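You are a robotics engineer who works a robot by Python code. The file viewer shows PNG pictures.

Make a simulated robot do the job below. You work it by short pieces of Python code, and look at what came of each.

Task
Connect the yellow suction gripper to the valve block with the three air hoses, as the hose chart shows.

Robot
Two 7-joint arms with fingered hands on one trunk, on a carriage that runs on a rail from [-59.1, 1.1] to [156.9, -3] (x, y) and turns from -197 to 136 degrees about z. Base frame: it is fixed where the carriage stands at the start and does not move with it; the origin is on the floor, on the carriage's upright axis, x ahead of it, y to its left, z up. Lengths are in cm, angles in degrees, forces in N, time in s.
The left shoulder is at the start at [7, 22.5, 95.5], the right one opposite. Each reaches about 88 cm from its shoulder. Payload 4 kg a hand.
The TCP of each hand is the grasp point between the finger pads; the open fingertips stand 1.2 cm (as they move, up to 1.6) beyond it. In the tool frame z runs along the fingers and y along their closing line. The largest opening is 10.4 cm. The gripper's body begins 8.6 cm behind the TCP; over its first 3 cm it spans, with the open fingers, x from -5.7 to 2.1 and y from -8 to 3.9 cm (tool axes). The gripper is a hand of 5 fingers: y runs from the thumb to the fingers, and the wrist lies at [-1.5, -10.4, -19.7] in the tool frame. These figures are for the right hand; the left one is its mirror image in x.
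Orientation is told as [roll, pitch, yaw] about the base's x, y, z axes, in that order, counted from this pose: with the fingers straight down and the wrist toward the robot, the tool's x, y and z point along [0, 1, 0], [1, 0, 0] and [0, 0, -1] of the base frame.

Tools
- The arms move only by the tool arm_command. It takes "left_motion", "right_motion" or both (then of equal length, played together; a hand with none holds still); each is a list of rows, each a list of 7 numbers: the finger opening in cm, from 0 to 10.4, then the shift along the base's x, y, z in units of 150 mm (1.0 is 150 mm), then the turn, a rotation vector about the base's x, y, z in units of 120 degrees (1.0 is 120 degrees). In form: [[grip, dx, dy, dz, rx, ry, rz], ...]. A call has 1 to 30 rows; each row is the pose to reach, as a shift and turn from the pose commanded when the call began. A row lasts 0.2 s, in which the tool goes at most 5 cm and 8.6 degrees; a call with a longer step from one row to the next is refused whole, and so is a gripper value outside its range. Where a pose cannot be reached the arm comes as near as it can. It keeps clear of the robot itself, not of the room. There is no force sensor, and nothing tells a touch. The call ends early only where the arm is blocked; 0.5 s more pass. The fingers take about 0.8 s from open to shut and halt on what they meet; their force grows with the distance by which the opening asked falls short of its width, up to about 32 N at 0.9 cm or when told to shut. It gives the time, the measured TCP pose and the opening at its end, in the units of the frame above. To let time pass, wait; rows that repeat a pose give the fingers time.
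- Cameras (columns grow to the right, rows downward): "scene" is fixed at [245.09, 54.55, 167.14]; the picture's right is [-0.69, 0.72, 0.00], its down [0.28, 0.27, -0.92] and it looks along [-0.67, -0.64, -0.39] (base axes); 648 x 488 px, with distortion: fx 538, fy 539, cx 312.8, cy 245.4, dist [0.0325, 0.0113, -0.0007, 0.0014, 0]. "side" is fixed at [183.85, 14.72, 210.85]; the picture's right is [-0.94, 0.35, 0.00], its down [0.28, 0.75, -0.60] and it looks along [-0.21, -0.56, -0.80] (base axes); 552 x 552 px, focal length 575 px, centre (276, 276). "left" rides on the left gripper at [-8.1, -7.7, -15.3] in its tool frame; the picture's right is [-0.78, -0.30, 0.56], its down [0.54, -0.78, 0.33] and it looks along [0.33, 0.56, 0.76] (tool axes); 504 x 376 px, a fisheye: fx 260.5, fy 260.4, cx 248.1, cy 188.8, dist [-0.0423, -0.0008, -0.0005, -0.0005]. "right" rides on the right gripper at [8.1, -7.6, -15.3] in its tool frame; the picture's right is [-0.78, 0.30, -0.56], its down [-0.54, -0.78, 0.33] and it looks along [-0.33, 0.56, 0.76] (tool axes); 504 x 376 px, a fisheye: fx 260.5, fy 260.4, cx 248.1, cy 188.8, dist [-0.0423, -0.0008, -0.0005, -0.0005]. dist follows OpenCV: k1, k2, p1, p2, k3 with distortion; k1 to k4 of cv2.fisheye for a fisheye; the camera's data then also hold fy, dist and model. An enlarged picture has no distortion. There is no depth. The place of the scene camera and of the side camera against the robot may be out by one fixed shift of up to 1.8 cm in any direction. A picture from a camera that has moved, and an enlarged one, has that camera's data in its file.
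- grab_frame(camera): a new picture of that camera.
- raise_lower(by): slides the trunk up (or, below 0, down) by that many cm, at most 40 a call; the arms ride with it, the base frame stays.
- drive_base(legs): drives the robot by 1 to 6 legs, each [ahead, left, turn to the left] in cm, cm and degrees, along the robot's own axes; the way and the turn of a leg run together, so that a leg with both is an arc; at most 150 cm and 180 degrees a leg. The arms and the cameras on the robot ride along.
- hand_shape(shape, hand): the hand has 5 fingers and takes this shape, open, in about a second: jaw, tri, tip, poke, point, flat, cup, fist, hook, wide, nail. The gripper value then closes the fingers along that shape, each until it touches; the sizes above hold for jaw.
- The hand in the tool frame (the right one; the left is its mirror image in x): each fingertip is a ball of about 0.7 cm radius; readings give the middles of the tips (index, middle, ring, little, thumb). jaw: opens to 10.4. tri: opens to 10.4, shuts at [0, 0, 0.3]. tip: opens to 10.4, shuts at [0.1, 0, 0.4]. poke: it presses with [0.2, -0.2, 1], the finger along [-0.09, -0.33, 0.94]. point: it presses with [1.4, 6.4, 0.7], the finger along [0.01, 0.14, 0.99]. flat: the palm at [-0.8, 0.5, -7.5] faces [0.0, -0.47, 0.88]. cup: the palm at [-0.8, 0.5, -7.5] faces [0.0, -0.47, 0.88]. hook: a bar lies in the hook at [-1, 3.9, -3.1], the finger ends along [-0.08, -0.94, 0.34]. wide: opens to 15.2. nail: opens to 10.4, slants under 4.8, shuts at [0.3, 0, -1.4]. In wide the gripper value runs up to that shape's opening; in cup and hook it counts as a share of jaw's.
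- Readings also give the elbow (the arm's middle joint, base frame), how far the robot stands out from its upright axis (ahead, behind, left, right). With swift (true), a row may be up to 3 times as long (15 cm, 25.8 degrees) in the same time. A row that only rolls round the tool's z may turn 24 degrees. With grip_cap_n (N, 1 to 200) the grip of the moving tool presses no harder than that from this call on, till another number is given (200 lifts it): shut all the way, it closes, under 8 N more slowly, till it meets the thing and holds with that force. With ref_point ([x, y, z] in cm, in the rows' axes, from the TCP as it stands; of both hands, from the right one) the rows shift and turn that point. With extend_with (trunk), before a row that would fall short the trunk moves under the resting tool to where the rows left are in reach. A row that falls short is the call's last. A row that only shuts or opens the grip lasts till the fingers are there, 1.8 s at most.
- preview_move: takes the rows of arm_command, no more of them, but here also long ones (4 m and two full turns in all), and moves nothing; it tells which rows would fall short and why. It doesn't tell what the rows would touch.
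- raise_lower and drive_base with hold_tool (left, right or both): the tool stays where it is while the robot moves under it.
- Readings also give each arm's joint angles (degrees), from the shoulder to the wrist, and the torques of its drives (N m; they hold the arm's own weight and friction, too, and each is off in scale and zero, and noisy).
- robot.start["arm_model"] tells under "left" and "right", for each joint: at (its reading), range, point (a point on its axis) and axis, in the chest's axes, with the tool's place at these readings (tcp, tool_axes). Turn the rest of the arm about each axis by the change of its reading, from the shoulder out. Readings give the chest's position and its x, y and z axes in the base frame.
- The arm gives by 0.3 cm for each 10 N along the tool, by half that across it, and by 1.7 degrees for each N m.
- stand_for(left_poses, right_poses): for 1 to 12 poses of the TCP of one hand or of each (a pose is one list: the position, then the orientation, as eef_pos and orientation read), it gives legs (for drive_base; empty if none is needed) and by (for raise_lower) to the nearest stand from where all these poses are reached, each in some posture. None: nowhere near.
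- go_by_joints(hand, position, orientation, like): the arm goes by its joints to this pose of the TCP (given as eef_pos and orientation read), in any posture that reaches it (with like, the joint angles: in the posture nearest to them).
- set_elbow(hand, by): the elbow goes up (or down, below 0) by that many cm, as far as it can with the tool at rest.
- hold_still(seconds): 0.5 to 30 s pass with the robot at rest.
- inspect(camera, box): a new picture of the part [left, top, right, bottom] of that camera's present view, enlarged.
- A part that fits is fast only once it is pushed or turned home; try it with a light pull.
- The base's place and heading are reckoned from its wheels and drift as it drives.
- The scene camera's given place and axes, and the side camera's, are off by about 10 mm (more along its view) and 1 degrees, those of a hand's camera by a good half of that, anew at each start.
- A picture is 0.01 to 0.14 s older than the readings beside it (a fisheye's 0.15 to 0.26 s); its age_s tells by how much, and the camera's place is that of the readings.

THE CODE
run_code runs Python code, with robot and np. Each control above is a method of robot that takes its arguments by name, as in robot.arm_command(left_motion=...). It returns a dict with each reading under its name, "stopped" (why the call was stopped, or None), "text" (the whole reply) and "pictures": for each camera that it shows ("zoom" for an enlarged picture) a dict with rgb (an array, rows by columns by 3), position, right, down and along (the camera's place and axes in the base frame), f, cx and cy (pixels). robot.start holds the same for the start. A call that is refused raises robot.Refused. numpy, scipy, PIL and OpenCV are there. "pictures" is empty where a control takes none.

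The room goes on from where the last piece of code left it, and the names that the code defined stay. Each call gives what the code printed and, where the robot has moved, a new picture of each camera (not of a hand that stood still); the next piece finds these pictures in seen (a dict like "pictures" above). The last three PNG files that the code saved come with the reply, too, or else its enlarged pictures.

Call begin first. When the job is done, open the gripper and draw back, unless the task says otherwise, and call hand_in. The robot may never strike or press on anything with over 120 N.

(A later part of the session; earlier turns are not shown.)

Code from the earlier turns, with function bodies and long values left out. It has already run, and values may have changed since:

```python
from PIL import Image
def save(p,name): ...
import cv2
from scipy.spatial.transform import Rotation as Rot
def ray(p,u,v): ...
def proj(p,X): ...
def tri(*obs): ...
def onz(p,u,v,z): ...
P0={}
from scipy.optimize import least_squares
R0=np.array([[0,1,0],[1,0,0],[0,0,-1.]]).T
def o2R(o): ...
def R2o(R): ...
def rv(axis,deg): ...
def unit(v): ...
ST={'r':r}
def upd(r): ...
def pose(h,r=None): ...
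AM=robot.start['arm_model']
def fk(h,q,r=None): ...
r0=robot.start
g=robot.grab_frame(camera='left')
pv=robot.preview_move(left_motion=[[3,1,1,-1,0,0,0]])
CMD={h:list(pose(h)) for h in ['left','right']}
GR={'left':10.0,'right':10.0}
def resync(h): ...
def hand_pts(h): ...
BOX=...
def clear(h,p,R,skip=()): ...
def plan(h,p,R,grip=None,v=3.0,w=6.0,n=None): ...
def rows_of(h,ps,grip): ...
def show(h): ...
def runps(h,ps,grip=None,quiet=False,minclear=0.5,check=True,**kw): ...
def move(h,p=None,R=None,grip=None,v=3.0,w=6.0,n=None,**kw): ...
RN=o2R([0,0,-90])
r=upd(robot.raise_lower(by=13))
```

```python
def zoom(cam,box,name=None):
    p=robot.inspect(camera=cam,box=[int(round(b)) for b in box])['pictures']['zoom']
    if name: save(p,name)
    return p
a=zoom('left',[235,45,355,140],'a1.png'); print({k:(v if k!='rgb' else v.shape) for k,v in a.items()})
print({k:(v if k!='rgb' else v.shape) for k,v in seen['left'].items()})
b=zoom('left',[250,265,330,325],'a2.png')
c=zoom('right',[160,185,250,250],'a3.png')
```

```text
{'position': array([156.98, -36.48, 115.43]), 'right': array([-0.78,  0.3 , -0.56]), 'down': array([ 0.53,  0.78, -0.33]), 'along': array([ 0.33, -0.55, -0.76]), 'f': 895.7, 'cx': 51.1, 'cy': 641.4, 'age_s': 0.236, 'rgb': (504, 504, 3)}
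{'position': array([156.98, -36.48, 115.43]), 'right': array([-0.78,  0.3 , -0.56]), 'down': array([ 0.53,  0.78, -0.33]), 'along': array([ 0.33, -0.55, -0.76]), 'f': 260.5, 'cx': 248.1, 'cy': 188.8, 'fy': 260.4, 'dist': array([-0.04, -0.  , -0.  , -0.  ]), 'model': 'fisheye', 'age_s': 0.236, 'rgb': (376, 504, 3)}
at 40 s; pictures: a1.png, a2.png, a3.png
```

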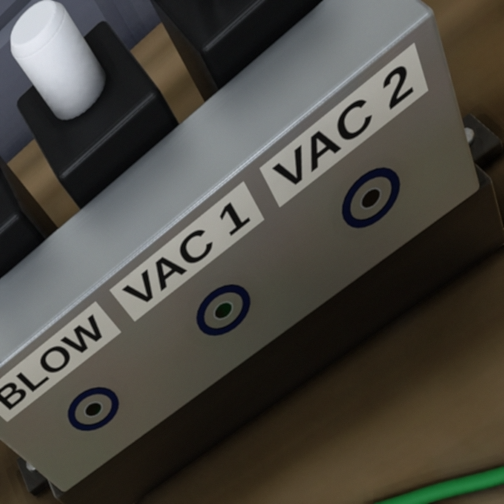

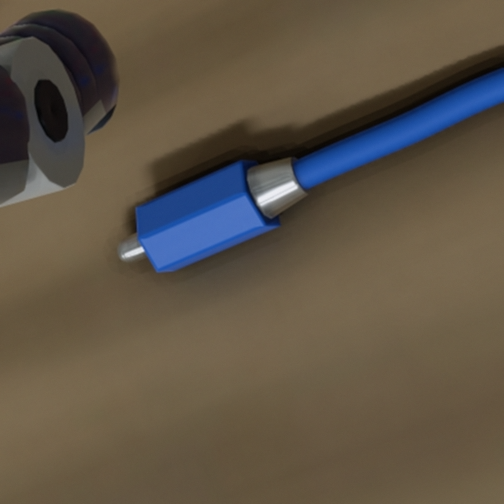

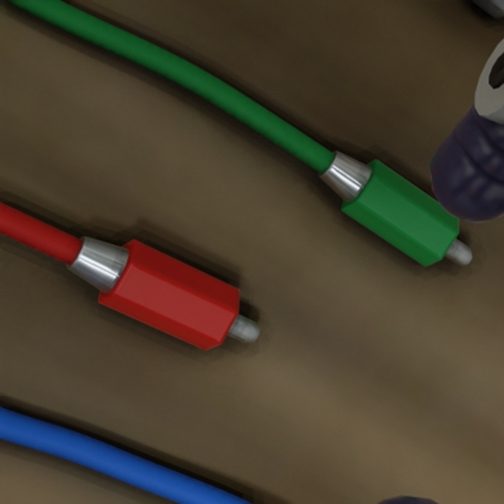

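```python
from PIL import ImageDraw
def camof(h):
    return robot.grab_frame(camera=h)['pictures'][h]
def zoom_at(h,X,half=32,full=None,name=None):
    full=full or camof(h); u,v=proj(full,X); H,W=full['rgb'].shape[:2]
    if not(8<u<W-8 and 8<v<H-8): return None
    u=min(max(u,half),W-half); v=min(max(v,half),H-half)
    return zoom(h,[u-half,v-half,u+half,v+half],name)
def colmask(img,col):
    im=cv2.GaussianBlur(np.asarray(img).astype(np.float32),(0,0),1.0); R_,G_,B_=im[...,0],im[...,1],im[...,2]
    if col=='ring': return (B_-np.maximum(R_,G_)>10)&(B_>1.3*np.maximum(R_,G_))
    if col=='b': return (B_>1.9*R_)&(B_>1.2*G_)&(B_>35)
    if col=='g': return (G_>1.7*R_)&(G_>1.2*B_)&(G_>22)
    if col=='r': return (R_>2.3*G_)&(R_>2.3*B_)&(R_>35)
def det_port(z,X,tol=2.5):
    m=colmask(z['rgb'],'ring').astype(np.uint8)
    cs,hi=cv2.findContours(m,cv2.RETR_CCOMP,cv2.CHAIN_APPROX_NONE)
    uv=proj(z,X); d=np.dot(np.array(X)-z['position'],z['along']); pxcm=z['f']/d; best=None
    for i,c in enumerate(cs):
        if hi[0][i][3]!=-1 or hi[0][i][2]==-1 or len(c)<30: continue
        kids=[j for j in range(len(cs)) if hi[0][j][3]==i]; j=max(kids,key=lambda j:len(cs[j]))
        if len(cs[j])<20: continue
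        e1=cv2.fitEllipse(c); e2=cv2.fitEllipse(cs[j])
        if np.hypot(e1[0][0]-e2[0][0],e1[0][1]-e2[0][1])>2.0: continue
        if abs(cv2.contourArea(c)/(np.pi/4*e1[1][0]*e1[1][1])-1)>0.05: continue
        if not 1.4<max(e1[1])/pxcm<3.6: continue
        cen=(np.array(e1[0])+np.array(e2[0]))/2+0.5; dd=np.linalg.norm(cen-uv)/pxcm
        if dd<tol and (best is None or dd<best[0]): best=(dd,cen,e1,e2)
    return None if best is None else best[1]
def det_plug(z,X,col,tol=3.0,full=False):
    m=colmask(z['rgb'],col).astype(np.uint8); m=cv2.morphologyEx(m,cv2.MORPH_CLOSE,np.ones((3,3)))
    cs,_=cv2.findContours(m,cv2.RETR_EXTERNAL,cv2.CHAIN_APPROX_NONE)
    uv=proj(z,X); d=np.dot(np.array(X)-z['position'],z['along']); pxcm=z['f']/d; best=None; H,W=m.shape
    for c in cs:
        x,y,w,h=cv2.boundingRect(c)
        if x<2 or y<2 or x+w>W-2 or y+h>H-2: continue
        hull=cv2.convexHull(c); A=cv2.contourArea(hull)
        if A/pxcm**2<2.5 or A/pxcm**2>14 or cv2.contourArea(c)/A<0.85: continue
        M=cv2.moments(hull); cen=np.array([M['m10'],M['m01']])/M['m00']+0.5; dd=np.linalg.norm(cen-uv)/pxcm
        if dd<tol and (best is None or dd<best[0]): best=(dd,cen,hull,c)
    if best is None: return None
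    return best if full else best[1]
PORTS=['BLOW','VAC1','VAC2','FRONT','RELEASE','REAR']
F={k:P0[k].copy() for k in PORTS}
for c in 'grb':
    F[c+'A']=P0[c+'A_tip']*0.52+P0[c+'A_hose']*0.48; F[c+'B']=P0[c+'B_c'].copy()
def sheet(ims,name,cols=4,sz=252):
    rows=(len(ims)+cols-1)//cols; S=Image.new('RGB',(cols*sz,rows*sz))
    for i,im in enumerate(ims): S.paste(im.resize((sz,int(sz*im.size[1]/im.size[0])),Image.LANCZOS),((i%cols)*sz,(i//cols)*sz))
    S.save(name)
def mark(z,pts,txt='',col=(255,255,0),rad=6):
    im=Image.fromarray(np.asarray(z['rgb']).astype(np.uint8)); d=ImageDraw.Draw(im)
    for p in pts:
        if p is None: continue
        u,v=p[0]-0.5,p[1]-0.5
        d.line([u-rad,v,u+rad,v],fill=col,width=1); d.line([u,v-rad,u,v+rad],fill=col,width=1)
    d.text((5,5),txt,fill=(255,255,255),font_size=22); return im
VIEWS=[]
def survey(h,keys=None,half=40,tol=2.9,ims=None):
    full=camof(h); V={'h':h,'cam':{k:v for k,v in full.items() if k!='rgb'},'tcp':pose(h),'cmd':[x.copy() for x in CMD[h]],'obs':{},'z':{},'full':full}
    for k in keys or F:
        X=F[k]; rel=X-full['position']
        if np.linalg.norm(rel)>65 or np.dot(unit(rel),full['along'])<0.55: continue
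        z=zoom_at(h,X,half,full)
        if z is None: continue
        uv=det_port(z,X,tol) if k in PORTS else det_plug(z,X,k[0],tol+1)
        if ims is not None: ims.append(mark(z,[uv],h[0]+' '+k))
        if uv is not None:
            V['obs'][k]=np.array([(uv[0]-z['cx'])/z['f'],(uv[1]-z['cy'])/z['f']]); V['z'][k]=z
    VIEWS.append(V); return V
ims=[]
for h in ['left','right']:
    V=survey(h,ims=ims); print(h,list(V['obs']))
    for k in V['obs']:
        z=V['z'][k]; x,y=V['obs'][k]; u,v=x*z['f']+z['cx'],y*z['f']+z['cy']; o,d=ray(z,u,v)
        print(k, o+d*((F[k][1]-o[1])/d[1]) if k in PORTS else o+d*((86-o[2])/d[2]), F[k])
sheet(ims,'a1.png')
```

```text
left ['BLOW', 'VAC1', 'VAC2', 'gA', 'bA']
BLOW [162.34 -61.45  91.78] [160.8  -61.45  92.11]
VAC1 [156.59 -61.26  91.84] [154.82 -61.26  92.19]
VAC2 [150.85 -61.11  91.88] [148.82 -61.11  92.24]
gA [176.55 -55.2   86.  ] [175.32 -55.06  86.01]
bA [170.16 -41.58  86.  ] [168.67 -41.07  85.82]
right ['FRONT', 'RELEASE', 'REAR', 'gB', 'rB']
FRONT [127.76 -60.41  91.74] [126.96 -60.41  92.61]
RELEASE [121.87 -60.25  91.72] [120.99 -60.25  92.63]
REAR [115.99 -60.14  91.66] [114.96 -60.14  92.62]
gB [107.52 -52.48  86.  ] [106.14 -52.36  86.93]
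rB [111.97 -47.52  86.  ] [110.52 -47.38  86.79]
at 40 s; pictures: a1.png
```

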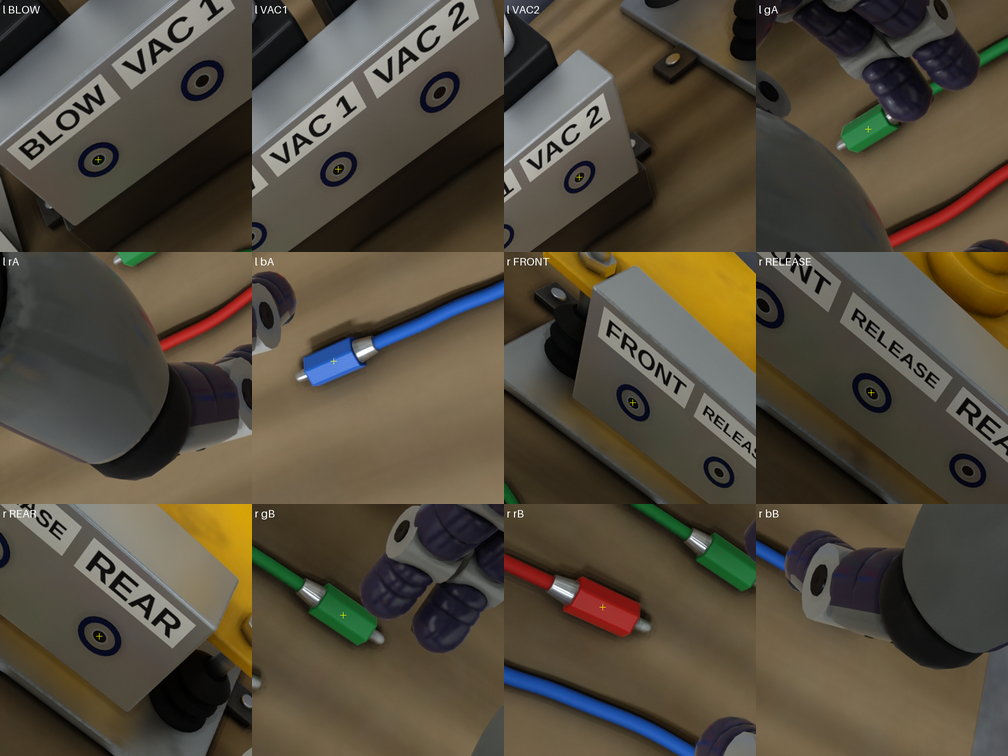

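```python
r=upd(robot.set_elbow(hand='right',by=-14)); print(r['stopped']); show('right')
def tryview(h,p,o):
    try:
        move(h,p,o2R(o),quiet=True,minclear=3)
    except RuntimeError as e:
        print('skip',p,o,str(e)[:150]); return
    V=survey(h); print(h,p,o,list(V['obs']), ST['r'][h+'_joint angles'])
for p,o in [([172,-45,98],[0,0,-70]),([180,-46,96],[0,0,-90]),([168,-48,95],[-20,0,-110]),([158,-48,94],[-25,0,-90]),([152,-47,98],[0,0,-50]),([150,-46,106],[0,0,-90]),([145,-46,97],[-15,0,-80]),([160,-44,102],[0,0,-90])]:
    # pitch forward is a turn about base x here
    R=rv([1,0,0],o[0])@o2R([0,0,o[2]]); tryview('left',p,R2o(R))
```

```text
None
right pos [110.94 -43.8   99.96] ori [0.2, 0.0, -89.9] gap 4.09 | d [-0.06  0.2  -0.04] [ 0.  -0.2  0.1] q [-66.4, 140.0, 11.3, 131.7, 3.2, -51.9, 136.8] elb [92.74, -34.39, 146.96]
left [172, -45, 98] [  0.   0. -70.] ['BLOW', 'VAC1', 'gA', 'rA', 'bA'] [62.7, 77.0, -103.6, 125.1, 16.6, -59.9, 97.8]
left [180, -46, 96] [  0.   0. -90.] ['BLOW', 'gA', 'rA', 'bA'] [63.4, 85.6, -105.0, 110.4, 26.4, -26.2, 67.3]
left [168, -48, 95] [   7.1   -18.75 -111.17] ['BLOW', 'VAC1', 'VAC2', 'rA', 'bA'] [52.3, 75.5, -104.3, 116.2, -32.6, -33.0, 101.9]
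left [158, -48, 94] [ -0. -25. -90.] ['VAC1', 'VAC2'] [42.6, 56.0, -100.7, 118.8, -30.6, -68.5, 108.8]
left [152, -47, 98] [  0.   0. -50.] ['BLOW', 'VAC1', 'VAC2'] [44.7, 35.2, -79.6, 118.3, 16.2, -108.3, 112.6]
left [150, -46, 106] [  0.   0. -90.] ['VAC2', 'FRONT', 'bA'] [55.0, 47.3, -80.4, 133.2, 25.1, -88.5, 82.0]
left [145, -46, 97] [ -2.66 -14.77 -79.65] ['VAC2', 'FRONT'] [42.3, 33.4, -92.8, 121.6, -10.7, -94.5, 100.8]
left [160, -44, 102] [  0.   0. -90.] ['BLOW', 'VAC1', 'VAC2', 'bA'] [52.9, 67.6, -87.4, 134.8, 19.7, -68.4, 81.5]
at 54 s; pictures: scene, left, side, 133_zoom.png, 134_zoom.png, 135_zoom.png
```

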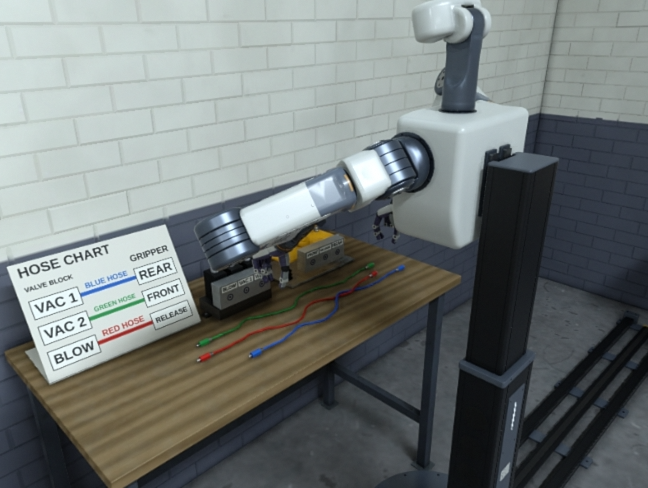

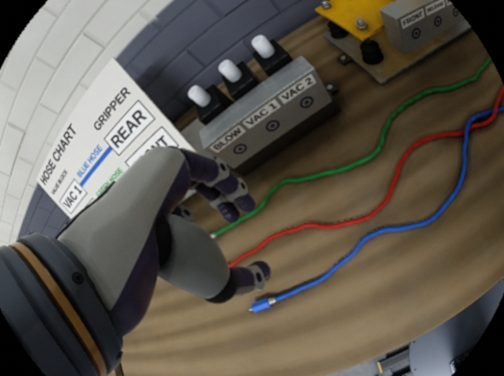

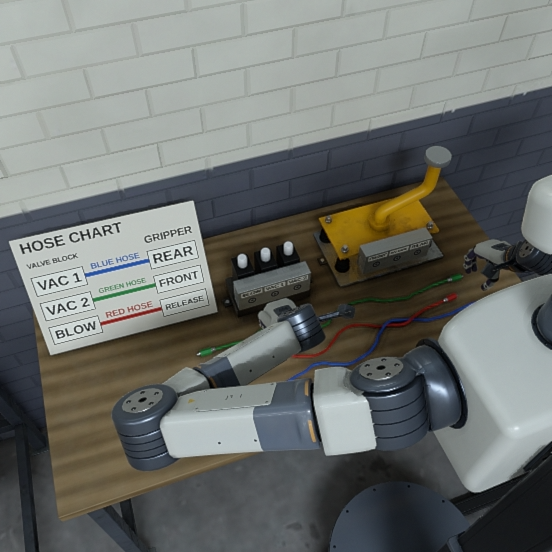

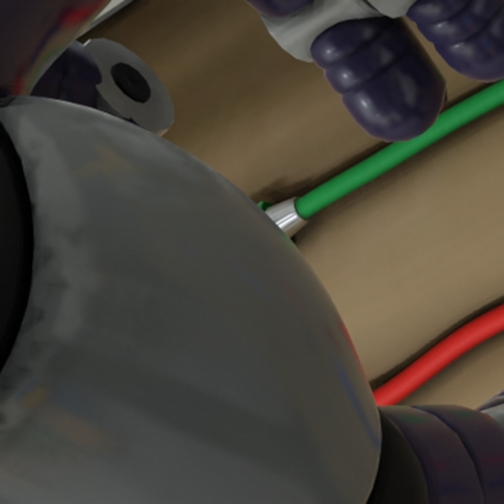

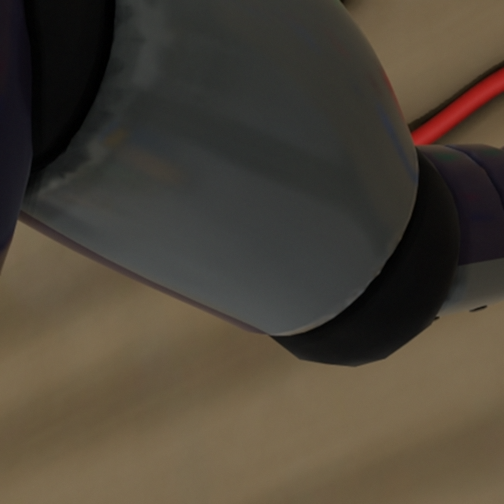

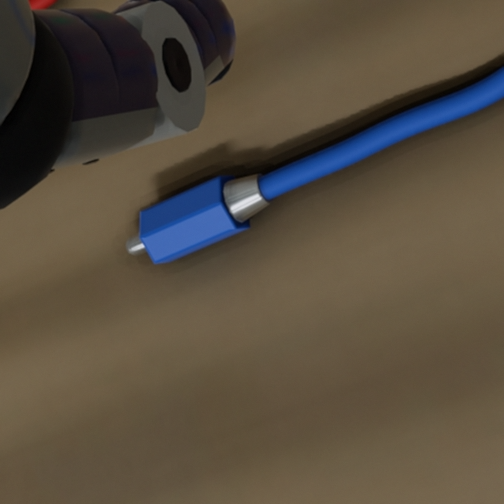

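```python
def ik(h,p,R,q0,r=None,wq=0.002):
    lo,hi=np.array(AM[h]['range']).T
    q0=np.clip(q0,lo+1,hi-1)
    def f(q):
        P,RR,_=fk(h,q,r); return np.r_[P-p,np.degrees(Rot.from_matrix(RR@R.T).as_rotvec())*0.5,(q-q0)*wq]
    s=least_squares(f,q0,bounds=(lo,hi)); return s.x,np.linalg.norm(s.fun[:6])
q=[66.9,74.3,-106.1,131.0,17.3,-56.2,84.7]
print(fk('left',q)[0],fk('right',q)[0],R2o(fk('right',q)[1]),fk('right',q)[2][3])
for tgt in [[111,-44,100],[105,-44,120]]:
  for k in range(12):
    lo,hi=np.array(AM['right']['range']).T
    qq,e=ik('right',np.array(tgt),RN,lo+(hi-lo)*np.random.rand(7))
    if e<0.1: print(tgt,qq.round(0),fk('right',qq)[2][3])
```

```text
[164.73 -44.06 100.29] [109.1  -44.1  100.27] [  0.1    0.01 -89.98] [ 82.17 -19.65 133.66]
[111, -44, 100] [  19.   68.  -53.  132. -162.   65. -112.] [ 83.53 -15.62 125.35]
[111, -44, 100] [-12.  23.  -1. 132.  14. -80.  16.] [101.38  -5.11 107.37]
[111, -44, 100] [  37.   71.  -74.  132. -162.   63. -104.] [ 82.9  -17.97 128.5 ]
[105, -44, 120] [ -10.  146.  -14.  140. -144.   19.  -70.] [ 94.8  -16.62 165.52]
[105, -44, 120] [ -11.  147.  -15.  140. -148.   18.  -66.] [ 95.43 -16.89 165.89]
[105, -44, 120] [-14.  88.  18. 140.  62. -70.  54.] [ 80.37 -11.45 137.67]
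[105, -44, 120] [ -2.  86.   7. 140.  62. -73.  53.] [ 80.46 -11.58 136.05]
[105, -44, 120] [  15.   37.   13.  140.   44. -115.   22.] [ 93.46 -18.64 113.18]
[105, -44, 120] [140. -23. 137. 140. 117.  55.  59.] [126.42 -31.19 162.02]
[105, -44, 120] [150. -11. 147. 140. 119.  40.  49.] [119.52 -27.81 166.89]
at 54 s; pictures: none, as the robot has not moved
```

```python
move('right',[100,-46,112],RN)
qq,e=ik('right',np.array([100,-46,112]),RN,np.array([60,80,-90,128,30,-50,75.])); print(qq,e)
q0=np.array(ST['r']['right_joint angles'])
for t in np.linspace(0,1,9):
    P,RR,pts=fk('right',q0+(qq-q0)*t); print(P,clear('right',P,RR),pts[3])
```

```text
right pos [100.26 -46.06 111.98] ori [0.2, 0.1, -89.9] gap 4.09 | d [ 0.26 -0.06 -0.02] [ 0.1 -0.2  0.1] q [-24.7, 135.3, -16.6, 130.8, 10.6, -21.3, 123.2] elb [90.27, -21.19, 159.38]
[ 66.99  92.82 -81.75 130.82  52.11 -51.59  51.93] 0.0008458535123078209
[100.1  -46.06 112.1 ] (np.float64(13.8), 'knuck', 'garm') [ 90.08 -21.32 159.24]
[ 95.17 -46.31 114.53] (np.float64(16.0), 'knuck', 'garm') [ 87.81 -16.28 158.68]
[ 91.61 -45.66 115.72] (np.float64(18.7), 'tipi_o', 'garm') [ 85.82 -11.91 156.85]
[ 89.66 -44.78 115.71] (np.float64(20.9), 'tipi_o', 'garm') [ 84.12  -8.53 154.02]
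[ 89.36 -44.16 114.85] (np.float64(21.6), 'knuck', 'garm') [ 82.73  -6.38 150.57]
[ 90.6  -44.07 113.63] (np.float64(20.7), 'knuck', 'garm') [ 81.65  -5.54 146.9 ]
[ 93.08 -44.49 112.54] (np.float64(18.6), 'knuck', 'garm') [ 80.9   -5.99 143.44]
[ 96.38 -45.23 111.94] (np.float64(16.0), 'knuck', 'garm') [ 80.46  -7.58 140.57]
[100. -46. 112.] (np.float64(13.9), 'knuck', 'garm') [ 80.34 -10.05 138.6 ]
at 55 s; pictures: scene, right, side
```

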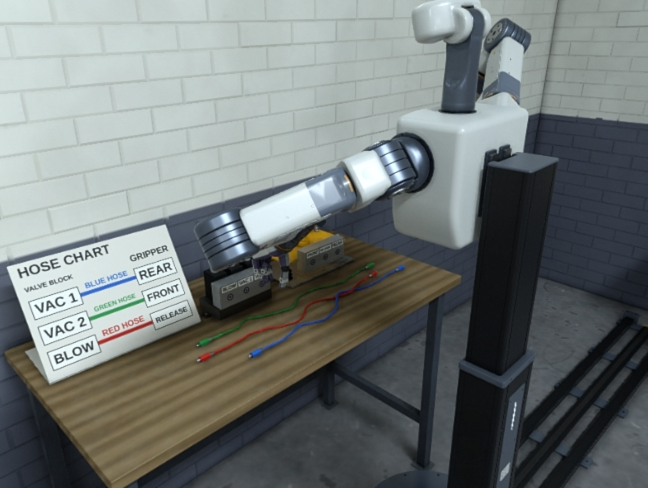

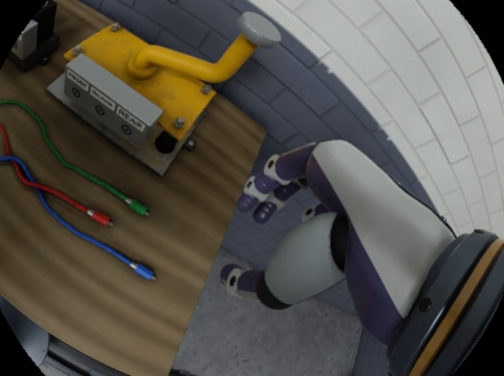

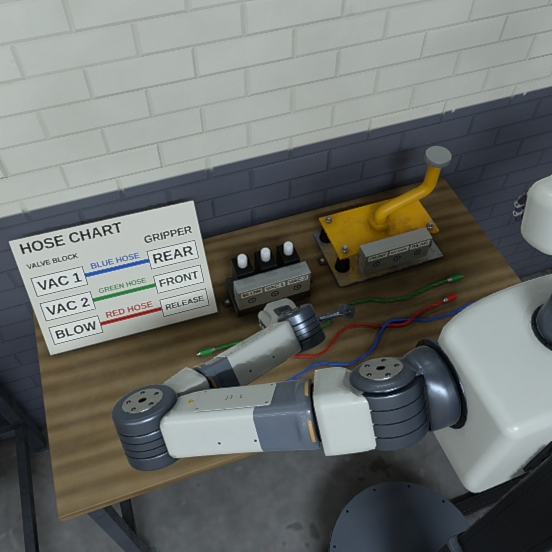

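```python
r=upd(robot.go_by_joints(hand='right',position=[100,-46,112],orientation=[0,0,-90],like=qq.round(1).tolist())); print(r['stopped'])
CMD['right']=[np.array([100,-46,112.]),RN.copy()]; show('right')
move('left',[180,-44,105],RN)
V=survey('right'); print(list(V['obs']))
for p,o in [([102,-45,98],[0,0,-110]),([95,-46,96],[0,0,-90]),([106,-48,95],[-20,0,-70]),([112,-48,94],[-25,0,-90]),([120,-47,98],[0,0,-130]),([120,-46,106],[0,0,-90]),([132,-46,97],[-15,0,-100]),([142,-46,99],[0,0,-90]),([142,-48,98],[0,0,-55]),([112,-46,102],[0,0,-90])]:
    R=rv([1,0,0],o[0])@o2R([0,0,o[2]]); tryview('right',p,R2o(R))
Image.new('RGB',(8,8)).save('a1.png')
```

```text
None
right pos [100.06 -45.92 112.12] ori [-0.1, 0.1, -89.8] gap 4.09 | d [0.06 0.08 0.12] [0.1 0.1 0.2] q [53.3, 93.3, -67.4, 131.0, 53.4, -51.6, 51.6] elb [80.36, -9.79, 138.68]
left pos [179.96 -43.91 105.23] ori [-0.1, -0.1, -90.1] gap 4.09 | d [-0.04  0.09  0.23] [-0.1  0.1 -0.1] q [53.2, 97.8, -82.6, 123.3, 46.0, -33.7, 50.5] elb [193.36, -7.62, 139.75]
['RELEASE', 'REAR', 'gB', 'rB', 'bB']
right [102, -45, 98] [   0.    0. -110.] ['RELEASE', 'REAR', 'gB', 'rB', 'bB'] [38.8, 77.5, -76.5, 125.8, 17.8, -62.2, 91.4]
right [95, -46, 96] [  0.   0. -90.] ['RELEASE', 'REAR', 'gB', 'rB', 'bB'] [38.5, 85.1, -78.3, 112.3, 27.0, -30.3, 65.4]
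right [106, -48, 95] [ -7.1  -18.75 -68.83] ['FRONT', 'RELEASE', 'REAR', 'gB', 'rB', 'bB'] [28.0, 75.5, -76.7, 116.0, -28.0, -29.9, 92.4]
right [112, -48, 94] [ -0. -25. -90.] ['FRONT', 'RELEASE', 'REAR', 'rB', 'bB'] [20.3, 61.9, -73.7, 119.1, -32.6, -57.1, 100.7]
right [120, -47, 98] [   0.    0. -130.] ['FRONT', 'RELEASE', 'REAR'] [29.4, 34.1, -61.2, 119.8, 5.1, -109.6, 97.7]
right [120, -46, 106] [  0.   0. -90.] ['VAC2', 'FRONT', 'RELEASE', 'gB', 'bB'] [37.0, 50.9, -58.8, 135.2, 23.6, -89.1, 68.4]
right [132, -46, 97] [   2.66  -14.77 -100.35] ['VAC1', 'VAC2', 'FRONT'] [27.7, 26.4, -76.8, 118.8, -18.7, -94.0, 86.0]
right [142, -46, 99] [  0.   0. -90.] ['BLOW', 'VAC1', 'VAC2'] [35.6, 10.7, -72.2, 109.4, 2.0, -98.6, 72.8]
right [142, -48, 98] [  0.   0. -55.] ['BLOW', 'VAC1', 'VAC2', 'FRONT', 'RELEASE', 'REAR', 'gA', 'bA'] [42.5, 21.0, -74.1, 108.3, 21.5, -71.6, 44.6]
right [112, -46, 102] [  0.   0. -90.] ['FRONT', 'RELEASE', 'REAR', 'gB', 'rB', 'bB'] [29.6, 66.6, -57.8, 131.5, 23.7, -68.3, 67.6]
at 78 s; pictures: scene, right, left, side, a1.png
```

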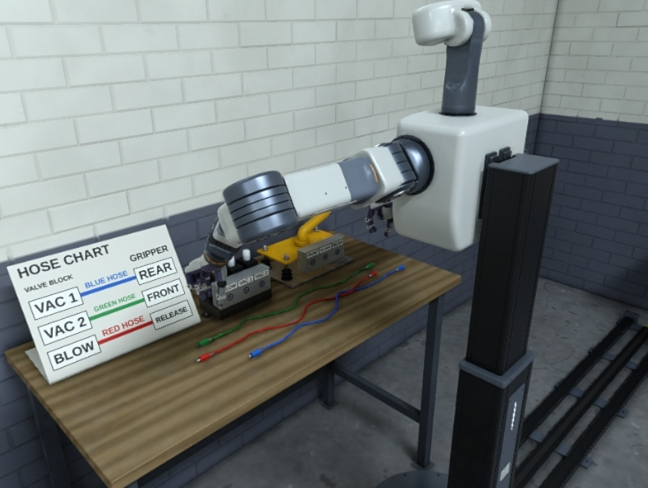

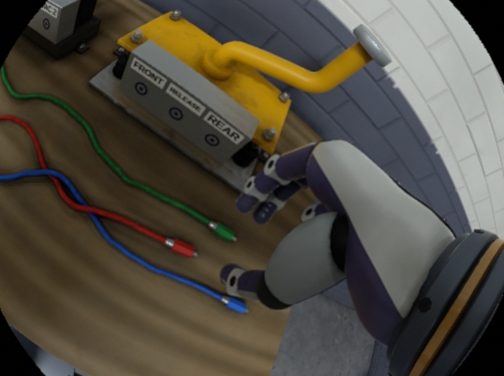

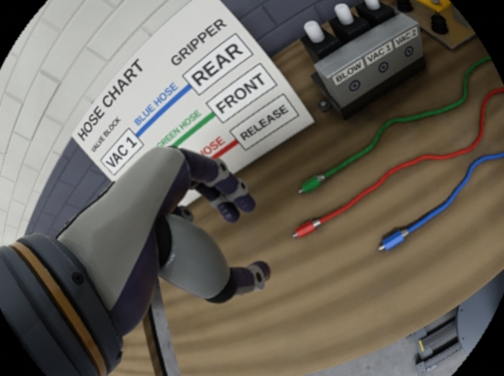

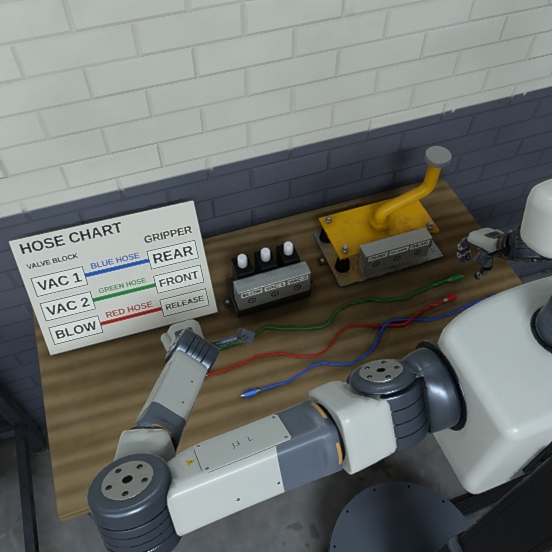

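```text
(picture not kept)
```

```python
V=survey('left')
def camR(c): 
    M=np.array([c['right'],c['down'],c['along']]).T; return Rot.from_matrix(M).as_matrix()
NOM={}
for h in ['left','right']:
    vs=[V for V in VIEWS if V['h']==h]
    ts=np.array([V['tcp'][1].T@(V['cam']['position']-V['tcp'][0]) for V in vs]); Rs=Rot.from_matrix([V['tcp'][1].T@camR(V['cam']) for V in vs])
    NOM[h]=(ts.mean(0),Rs.mean().as_matrix()); print(h,ts.mean(0),ts.std(0),np.degrees((Rs*Rs.mean().inv()).as_rotvec()).std(0))
    print(' tcp-cmd',np.array([V['tcp'][0]-V['cmd'][0] for V in vs]).mean(0),np.array([V['tcp'][0]-V['cmd'][0] for V in vs]).std(0))
    print(' cam-cmd',np.array([V['cam']['position']-V['cmd'][0]-V['cmd'][1]@NOM[h][0] for V in vs]).std(0))
    print(' rot tcp-cmd',np.degrees([Rot.from_matrix(V['tcp'][1]@V['cmd'][1].T).as_rotvec() for V in vs]).std(0), np.degrees([Rot.from_matrix(camR(V['cam'])@NOM[h][1].T@V['cmd'][1].T).as_rotvec() for V in vs]).std(0))
def toolpose(V):
    h=V['h']; Rc=camR(V['cam'])@NOM[h][1].T; R=Rot.from_matrix([Rc,V['tcp'][1]]).mean().as_matrix()
    return (V['tcp'][0]+V['cam']['position']-R@NOM[h][0])/2,R
def run_ba(views,keys,mount=None,sp=0.07,sr=0.1):
    tp=[toolpose(V) for V in views]; nk=len(keys)
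    def unpack(x):
        X=dict(zip(keys,x[:3*nk].reshape(-1,3))); m=x[3*nk:3*nk+12].reshape(2,6); d=x[3*nk+12:].reshape(-1,6)
        M=mount or {h:(NOM[h][0]+m[i,:3],NOM[h][1]@Rot.from_rotvec(np.radians(m[i,3:])).as_matrix()) for i,h in enumerate(['left','right'])}
        return X,m,d,M
    def f(x,det=False):
        X,m,d,M=unpack(x); res=[];D=[]
        for V,(P,R),dd in zip(views,tp,d):
            R2=Rot.from_rotvec(np.radians(dd[3:])).as_matrix()@R; c=P+dd[:3]+R2@M[V['h']][0]; Rc=R2@M[V['h']][1]
            for k,o in V['obs'].items():
                if k not in X: continue
                y=Rc.T@(X[k]-c); e=unit(y)-unit([o[0],o[1],1]); e=e*np.linalg.norm(y)
                res.append(e/(0.015 if k in PORTS else 0.05)); D.append((V['h'],k,np.linalg.norm(e)))
        if det: return D
        return np.r_[np.concatenate(res),(m/[0.5,0.5,0.5,0.6,0.6,0.6]).ravel(),(d/[sp,sp,sp,sr,sr,sr]).ravel()]
    x0=np.r_[np.concatenate([F[k] for k in keys]),np.zeros(12+6*len(views))]
    s=least_squares(f,x0); s=least_squares(f,s.x,loss='soft_l1',f_scale=2.0)
    X,m,d,M=unpack(s.x); cov=np.linalg.inv(s.jac.T@s.jac); sd_=np.sqrt(np.diag(cov))
    return X,m,d,M,f(s.x,True),sd_
keys=list(F)
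X,m,d,MNT,D,sd_=run_ba(VIEWS,keys)
for i,k in enumerate(keys): print(k,X[k],sd_[3*i:3*i+3])
print(m,sd_[36:48]); print('pose adj std',d.std(0))
print('ports rms',np.sqrt(np.mean([e**2 for h,k,e in D if k in PORTS])),'plugs',np.sqrt(np.mean([e**2 for h,k,e in D if k not in PORTS])), [(h,k,round(e,2)) for h,k,e in D if e>0.1])
Image.new('RGB',(8,8)).save('a1.png')
```

```text
left [ -8.12  -7.62 -15.25] [0.12 0.06 0.09] [0.09 0.08 0.07]
 tcp-cmd [-0.13  0.05  0.19] [0.08 0.12 0.05]
 cam-cmd [0.14 0.11 0.09]
 rot tcp-cmd [0.1  0.18 0.15] [0.13 0.19 0.12]
right [  8.11  -7.66 -15.3 ] [0.08 0.06 0.06] [0.06 0.11 0.07]
 tcp-cmd [ 0.03  0.03 -0.03] [0.06 0.08 0.09]
 cam-cmd [0.1  0.07 0.08]
 rot tcp-cmd [0.09 0.22 0.12] [0.1  0.18 0.13]
BLOW [161.74 -62.01  91.53] [0.08 0.07 0.13]
VAC1 [155.75 -61.91  91.51] [0.08 0.07 0.13]
VAC2 [149.75 -61.81  91.5 ] [0.08 0.07 0.13]
FRONT [127.75 -61.37  91.53] [0.07 0.07 0.12]
RELEASE [121.75 -61.25  91.53] [0.07 0.07 0.12]
REAR [115.75 -61.13  91.52] [0.07 0.07 0.12]
gA [176.25 -55.27  85.89] [0.1  0.1  0.16]
gB [107.11 -53.44  85.74] [0.08 0.09 0.15]
rA [180.09 -49.43  85.81] [0.11 0.1  0.19]
rB [111.68 -48.3   85.78] [0.07 0.08 0.14]
bA [169.71 -41.26  85.94] [0.09 0.08 0.16]
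bB [101.45 -44.47  85.72] [0.09 0.08 0.15]
[[-0.54 -0.4  -0.73 -0.01  0.03 -0.09]
 [-0.01  0.08  0.24  0.64  0.89  0.13]] [0.11 0.1  0.15 0.17 0.15 0.11 0.08 0.09 0.13 0.13 0.12 0.09]
pose adj std [0.07 0.06 0.06 0.03 0.05 0.5 ]
ports rms 0.0060511510791401634 plugs 0.027906750022777652 []
at 78 s; pictures: a1.png
```

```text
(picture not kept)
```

```python
for V,dd in zip(VIEWS,d): print(V['h'],dd,list(V['obs']))
ims=[]
for V in VIEWS:
    for k in V['z']:
        if k not in PORTS:
            z=V['z'][k]; o=V['obs'][k]; u,v=o[0]*z['f']+z['cx'],o[1]*z['f']+z['cy']
            dist=np.linalg.norm(X[k]-z['position'])
            if dist<32:
                s=z['f']/np.dot(X[k]-z['position'],z['along'])*3.2
                im=mark(z,[(u,v)]).crop((int(u-s),int(v-s),int(u+s),int(v+s))); ImageDraw.Draw(im).text((3,3),k,font_size=20); ims.append(im)
print(len(ims)); sheet(ims[:20],'a1.png',cols=5,sz=220)
```

```text
left [-0.19  0.04  0.01  0.02  0.03 -0.1 ] ['BLOW', 'VAC1', 'VAC2', 'gA', 'bA']
right [-0.02 -0.03  0.05 -0.04  0.05  0.05] ['FRONT', 'RELEASE', 'REAR', 'gB', 'rB']
left [ 0.08  0.    0.03 -0.   -0.    0.09] ['BLOW', 'VAC1', 'gA', 'rA', 'bA']
left [ 0.02 -0.04 -0.01 -0.01 -0.03 -0.02] ['BLOW', 'gA', 'rA', 'bA']
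left [-0.01 -0.07 -0.    0.    0.04  0.01] ['BLOW', 'VAC1', 'VAC2', 'rA', 'bA']
left [ 0.08  0.05 -0.02  0.01 -0.05  0.01] ['VAC1', 'VAC2']
left [-0.   -0.11  0.08 -0.06 -0.05 -0.06] ['BLOW', 'VAC1', 'VAC2']
left [ 0.12 -0.06 -0.18  0.01 -0.02  1.94] ['VAC2', 'FRONT', 'bA']
left [-0.04  0.07 -0.    0.01 -0.04 -0.07] ['VAC2', 'FRONT']
left [ 0.02  0.04 -0.    0.03 -0.01 -0.  ] ['BLOW', 'VAC1', 'VAC2', 'bA']
right [ 0.07  0.05  0.04  0.02 -0.08  0.03] ['RELEASE', 'REAR', 'gB', 'rB', 'bB']
right [-0.04  0.02  0.02  0.01  0.06  0.1 ] ['RELEASE', 'REAR', 'gB', 'rB', 'bB']
right [ 0.05 -0.05  0.03 -0.04 -0.01  0.05] ['RELEASE', 'REAR', 'gB', 'rB', 'bB']
right [ 0.04 -0.06 -0.07  0.03  0.06 -0.01] ['FRONT', 'RELEASE', 'REAR', 'gB', 'rB', 'bB']
right [-0.04 -0.    0.03 -0.    0.02  0.01] ['FRONT', 'RELEASE', 'REAR', 'rB', 'bB']
right [-0.   -0.06  0.   -0.01 -0.    0.01] ['FRONT', 'RELEASE', 'REAR']
right [-0.12  0.1  -0.17  0.08 -0.05 -1.31] ['VAC2', 'FRONT', 'RELEASE', 'gB', 'bB']
right [-0.    0.03 -0.04  0.03  0.05  0.03] ['VAC1', 'VAC2', 'FRONT']
right [ 0.08 -0.07  0.02 -0.03  0.03  0.05] ['BLOW', 'VAC1', 'VAC2']
right [ 0.01  0.01 -0.03 -0.01 -0.09 -0.1 ] ['BLOW', 'VAC1', 'VAC2', 'FRONT', 'RELEASE', 'REAR', 'gA', 'bA']
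right [-0.07  0.06  0.07 -0.01 -0.02 -0.08] ['FRONT', 'RELEASE', 'REAR', 'gB', 'rB', 'bB']
left [-0.1   0.06  0.04  0.01  0.07 -0.04] ['BLOW', 'gA', 'rA', 'bA']
17
at 78 s; pictures: a1.png
```

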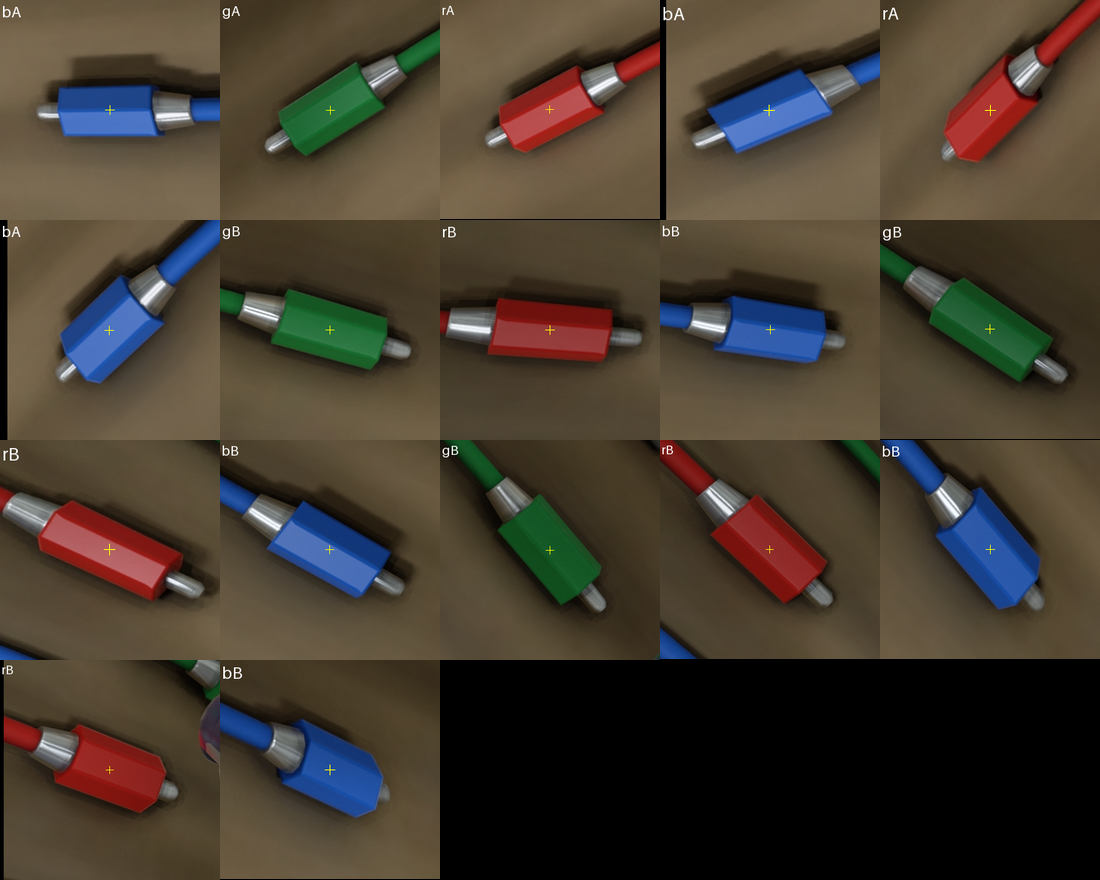

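```python
VS=[V for V,dd in zip(VIEWS,d) if abs(dd[5])<0.5]
X,m,d,MNT,D,sd_=run_ba(VS,keys)
F.update(X)
for i,k in enumerate(keys): print(k,X[k])
print(m,'pose adj std',d.std(0))
def setcam(z,c,Rc):
    o={k:v for k,v in z.items()}; o['position']=np.array(c); o['right'],o['down'],o['along']=Rc[:,0],Rc[:,1],Rc[:,2]; return o
for V,dd in zip(VS,d):
    P,R=toolpose(V); R2=Rot.from_rotvec(np.radians(dd[3:])).as_matrix()@R
    V['c']=P+dd[:3]+R2@MNT[V['h']][0]; V['Rc']=R2@MNT[V['h']][1]
def hexpts(c,Rp,L,ry,rz):
    a=np.radians(np.arange(6)*60); ring=np.stack([np.zeros(6),ry*np.cos(a),rz*np.sin(a)],1)
    return np.vstack([ring+[L/2,0,0],ring-[L/2,0,0]])@Rp.T+c
DIRS=np.stack([np.cos(np.radians(np.arange(0,360,7.5))),np.sin(np.radians(np.arange(0,360,7.5)))],1)
def eul(y,p,r): return Rot.from_euler('ZYX',[y,p,r],degrees=True).as_matrix()
PL={}
for k in ['gA','rA','bA','gB','rB','bB']:
    data=[]
    for V in VS:
        if k in V['z']:
            z=setcam(V['z'][k],V['c'],V['Rc']); b=det_plug(z,F[k],k[0],1,True)
            if b is None: continue
            data.append((z,((b[2][:,0]+0.5)@DIRS.T).max(0)+0.5,np.dot(F[k]-z['position'],z['along'])/z['f']))
    best=None
    for roll in [0,30]:
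        def f(x):
            Q=hexpts(x[:3],eul(*x[3:6]),x[6],x[7],x[8])
            return np.concatenate([((proj(z,Q)@DIRS.T).max(0)-s)*sc_ for z,s,sc_ in data])
        s=least_squares(f,np.r_[F[k],0 if k[1]=='A' else 180,0,roll,2.8,0.9,0.9],loss='soft_l1',f_scale=0.03)
        if best is None or s.cost<best.cost: best=s
    PL[k]=best.x; print(k,len(data),best.x,'rms',np.sqrt(np.mean(best.fun**2)).round(3))
Image.new('RGB',(8,8)).save('a1.png')
```

```text
BLOW [161.71 -61.96  91.56]
VAC1 [155.71 -61.84  91.56]
VAC2 [149.73 -61.72  91.56]
FRONT [127.77 -61.37  91.51]
RELEASE [121.78 -61.25  91.51]
REAR [115.78 -61.14  91.49]
gA [176.24 -55.26  85.9 ]
gB [107.13 -53.46  85.66]
rA [180.1  -49.43  85.82]
rB [111.7  -48.32  85.72]
bA [169.74 -41.24  85.9 ]
bB [101.46 -44.49  85.62]
[[-0.47 -0.45 -0.79  0.1   0.17 -0.  ]
 [-0.02  0.05  0.27  0.73  0.88  0.14]] pose adj std [0.06 0.05 0.04 0.02 0.04 0.05]
gA 5 [176.24 -55.29  85.85  -5.4    6.04  32.96   2.76   0.71   0.82] rms 0.055
rA 4 [180.08 -49.42  85.82  -2.86   1.04  30.97   2.76   0.78   0.8 ] rms 0.047
bA 7 [169.76 -41.25  85.83  -0.61  -3.72 -18.56   2.85   0.73   0.48] rms 0.045
gB 6 [107.12 -53.5   85.6  178.1    0.28  30.94   2.82   0.79   0.76] rms 0.024
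rB 7 [111.68 -48.35  85.67 186.35   3.06  28.34   2.83   0.79   0.76] rms 0.023
bB 6 [101.47 -44.5   85.61 176.63   1.14  30.79   2.8    0.8    0.72] rms 0.032
at 78 s; pictures: a1.png
```

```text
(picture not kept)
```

```python
UP=np.array([0,0,1.])
def graspR(h,a,tilt=20,up=UP):
    a=unit(a); u=unit(up-a*np.dot(up,a)); t=np.radians(tilt)
    z=-u*np.cos(t)+a*np.sin(t); x=(a*np.cos(t)+u*np.sin(t))*(1 if h=='right' else -1)
    return np.array([x,np.cross(z,x),z]).T
def fake(x,hd,z):
    y=1.1+(x+59.1)*(-4.1/216); C=rv([0,0,1],hd)
    return {'chest axes':C.T.tolist(),'chest position':[x,y,z]}
NIN=np.array([-0.019,-1,0])
def margin(h,q):
    lo,hi=np.array(AM[h]['range']).T; m=np.minimum(q-lo,hi-q); m[3]=min(q[3]-20,hi[3]-q[3]); return m.min()
import time; t0=time.time()
tA=[(F[k]+[0,0,0.4],graspR('right',eul(PL[k][3],0,0)[:,0])) for k in ['gA','rA','bA']]+[(F[k]-NIN*1.8,graspR('right',NIN)) for k in ['BLOW','VAC2']]
for x in [140,148,155]:
  for hd in [-90,-75,-60,-45]:
    for z in [128,136]:
        rr=fake(x,hd,z); out=[]
        for p,R in tA:
            q,e=ik('right',p,R,np.array([55,30,-75,80,10,-60,80.]),rr,wq=0.003); out.append((round(e,1),int(margin('right',q)),int(q[3]),int(q[5])))
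        print(x,hd,z,[tuple(float(a) for a in o) for o in out])
print(time.time()-t0)
```

```text
140 -90 128 [(5.2, 0.0, 51.0, -57.0), (7.0, 0.0, 58.0, -60.0), (0.0, 5.0, 76.0, -78.0), (8.4, 0.0, 49.0, -104.0), (0.0, 0.0, 42.0, -111.0)]
140 -90 136 [(6.9, 0.0, 44.0, -48.0), (8.4, 0.0, 50.0, -51.0), (0.0, 4.0, 63.0, -66.0), (9.6, 0.0, 44.0, -97.0), (1.4, 0.0, 35.0, -99.0)]
140 -75 128 [(0.0, 5.0, 49.0, -66.0), (0.0, 0.0, 47.0, -67.0), (0.0, 18.0, 87.0, -86.0), (1.5, 0.0, 30.0, -106.0), (0.0, 0.0, 66.0, -114.0)]
140 -75 136 [(0.3, 0.0, 30.0, -51.0), (1.9, 0.0, 38.0, -56.0), (0.0, 17.0, 75.0, -74.0), (3.2, 0.0, 25.0, -97.0), (0.0, 1.0, 54.0, -113.0)]
140 -60 128 [(0.0, 26.0, 70.0, -76.0), (0.0, 18.0, 67.0, -78.0), (0.0, 22.0, 99.0, -92.0), (0.2, 0.0, 52.0, -114.0), (0.0, 0.0, 83.0, -114.0)]
140 -60 136 [(0.0, 22.0, 56.0, -65.0), (0.0, 15.0, 53.0, -66.0), (0.0, 31.0, 87.0, -81.0), (0.0, 4.0, 37.0, -110.0), (0.0, 0.0, 73.0, -114.0)]
140 -45 128 [(0.0, 31.0, 86.0, -83.0), (0.0, 28.0, 84.0, -86.0), (0.0, 16.0, 110.0, -98.0), (0.0, 0.0, 74.0, -114.0), (0.0, 0.0, 98.0, -114.0)]
140 -45 136 [(0.0, 41.0, 74.0, -73.0), (0.0, 34.0, 71.0, -75.0), (0.0, 27.0, 98.0, -87.0), (0.0, 0.0, 63.0, -114.0), (0.0, 0.0, 89.0, -114.0)]
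148 -90 128 [(0.0, 2.0, 55.0, -64.0), (0.4, 0.0, 58.0, -67.0), (0.0, 19.0, 93.0, -82.0), (2.6, 0.0, 44.0, -107.0), (0.0, 0.0, 65.0, -114.0)]
148 -90 136 [(0.6, 0.0, 40.0, -51.0), (1.8, 0.0, 48.0, -55.0), (0.0, 18.0, 82.0, -70.0), (4.0, 0.0, 39.0, -99.0), (0.0, 6.0, 53.0, -108.0)]
148 -75 128 [(0.0, 21.0, 73.0, -74.0), (0.0, 15.0, 73.0, -77.0), (0.0, 26.0, 103.0, -88.0), (0.7, 0.0, 54.0, -114.0), (0.0, 0.0, 82.0, -114.0)]
148 -75 136 [(0.0, 18.0, 59.0, -62.0), (0.0, 12.0, 59.0, -65.0), (0.0, 31.0, 92.0, -77.0), (0.0, 6.0, 40.0, -108.0), (0.0, 0.0, 72.0, -114.0)]
148 -60 128 [(0.0, 33.0, 88.0, -81.0), (0.0, 30.0, 87.0, -84.0), (0.0, 20.0, 113.0, -94.0), (0.0, 0.0, 75.0, -114.0), (0.0, 0.0, 97.0, -114.0)]
148 -60 136 [(0.0, 36.0, 76.0, -70.0), (0.0, 29.0, 75.0, -73.0), (0.0, 32.0, 102.0, -82.0), (0.0, 0.0, 64.0, -114.0), (0.0, 0.0, 88.0, -114.0)]
148 -45 128 [(0.0, 29.0, 101.0, -85.0), (0.0, 24.0, 100.0, -90.0), (0.0, 15.0, 123.0, -99.0), (0.0, 0.0, 91.0, -114.0), (0.0, 0.0, 110.0, -114.0)]
148 -45 136 [(0.0, 39.0, 90.0, -75.0), (0.0, 35.0, 89.0, -79.0), (0.0, 27.0, 110.0, -87.0), (0.0, 0.0, 81.0, -114.0), (0.0, 0.0, 100.0, -114.0)]
155 -90 128 [(0.0, 16.0, 73.0, -69.0), (0.0, 11.0, 75.0, -73.0), (0.0, 30.0, 106.0, -82.0), (0.2, 0.0, 52.0, -114.0), (0.0, 0.0, 78.0, -114.0)]
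155 -90 136 [(0.0, 13.0, 59.0, -57.0), (0.0, 9.0, 62.0, -61.0), (0.0, 30.0, 94.0, -70.0), (0.0, 0.0, 37.0, -103.0), (0.0, 3.0, 68.0, -111.0)]
155 -75 128 [(0.0, 33.0, 87.0, -76.0), (0.0, 27.0, 88.0, -80.0), (0.0, 26.0, 115.0, -88.0), (0.0, 0.0, 73.0, -114.0), (0.0, 0.0, 93.0, -114.0)]
155 -75 136 [(0.0, 30.0, 75.0, -65.0), (0.0, 25.0, 76.0, -69.0), (0.0, 38.0, 103.0, -76.0), (0.0, 0.0, 62.0, -114.0), (0.0, 0.0, 84.0, -114.0)]
155 -60 128 [(0.0, 33.0, 101.0, -81.0), (0.0, 28.0, 101.0, -86.0), (0.0, 19.0, 124.0, -93.0), (0.0, 0.0, 89.0, -114.0), (0.0, 0.0, 107.0, -114.0)]
155 -60 136 [(0.0, 43.0, 89.0, -71.0), (0.0, 39.0, 89.0, -75.0), (0.0, 32.0, 111.0, -81.0), (0.0, 0.0, 79.0, -114.0), (0.0, 0.0, 97.0, -114.0)]
155 -45 128 [(0.0, 30.0, 112.0, -84.0), (0.0, 24.0, 112.0, -90.0), (0.0, 11.0, 132.0, -96.0), (0.0, 0.0, 103.0, -114.0), (4.3, 0.0, 117.0, -114.0)]
155 -45 136 [(0.0, 40.0, 100.0, -74.0), (0.0, 34.0, 100.0, -80.0), (0.0, 24.0, 119.0, -86.0), (0.0, 0.0, 93.0, -114.0), (0.0, 0.0, 108.0, -114.0)]
10.35556149482727
at 78 s; pictures: none, as the robot has not moved
```

```python
def settle(t=0.6): return upd(robot.hold_still(seconds=t))
def calcam(h,z=None):
    """calibrated copy of a hand picture, from the readings"""
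    z=z or camof(h); P,R=toolpose({'h':h,'cam':z,'tcp':pose(h)})
    return setcam(z,P+R@MNT[h][0],R@MNT[h][1])
r=upd(robot.hand_shape(shape='tip',hand='right'))
move('right',[132,-48,104],RN,grip=1.4)
move('left',[166,-53,94],o2R([0,0,-125]))
settle(); print(ST['r']['right_fingertips'])
cl=calcam('left'); P,R=pose('right'); print(proj(cl,P))
z=zoom_at('left',P+R@[0,0,-5],65,cl); z=calcam('left',z)
def grid(z,P,R,x=0):
    im=mark(z,[]); d=ImageDraw.Draw(im)
    for y in range(-8,9,2):
        a,b=proj(z,[P+R@[x,y,2],P+R@[x,y,-12]]); d.line([*a,*b],fill=(255,255,0) if y==0 else (0,200,255))
    for zz in range(-12,3,2):
        a,b=proj(z,[P+R@[x,-8,zz],P+R@[x,8,zz]]); d.line([*a,*b],fill=(255,255,0) if zz==0 else (0,200,255))
    return im
grid(z,P,R,0.7).resize((900,900)).save('a1.png')
```

```text
right pos [131.76 -47.99 104.11] ori [0.0, -0.3, -89.9] gap 1.36 | d [-0.24  0.01  0.11] [-0.3 -0.   0.1] q [40.7, 27.6, -66.4, 122.8, 14.2, -98.2, 70.6] elb [100.5, -30.55, 115.18]
left pos [165.99 -52.98  93.97] ori [-0.3, 0.2, -125.2] gap 4.09 | d [-0.01  0.02 -0.03] [ 0.34  0.13 -0.2 ] q [58.5, 66.1, -93.0, 100.8, 63.3, -25.1, 10.0] elb [189.56, -22.81, 129.4]
[[0.14, 1.34, 0.4], [-0.95, -0.44, -4.65], [-2.55, -0.7, -5.45], [-3.56, -0.77, -6.2], [-0.03, -1.52, 0.35]]
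[378.42 -81.86]
at 84 s; pictures: scene, right, left, side, a1.png
```

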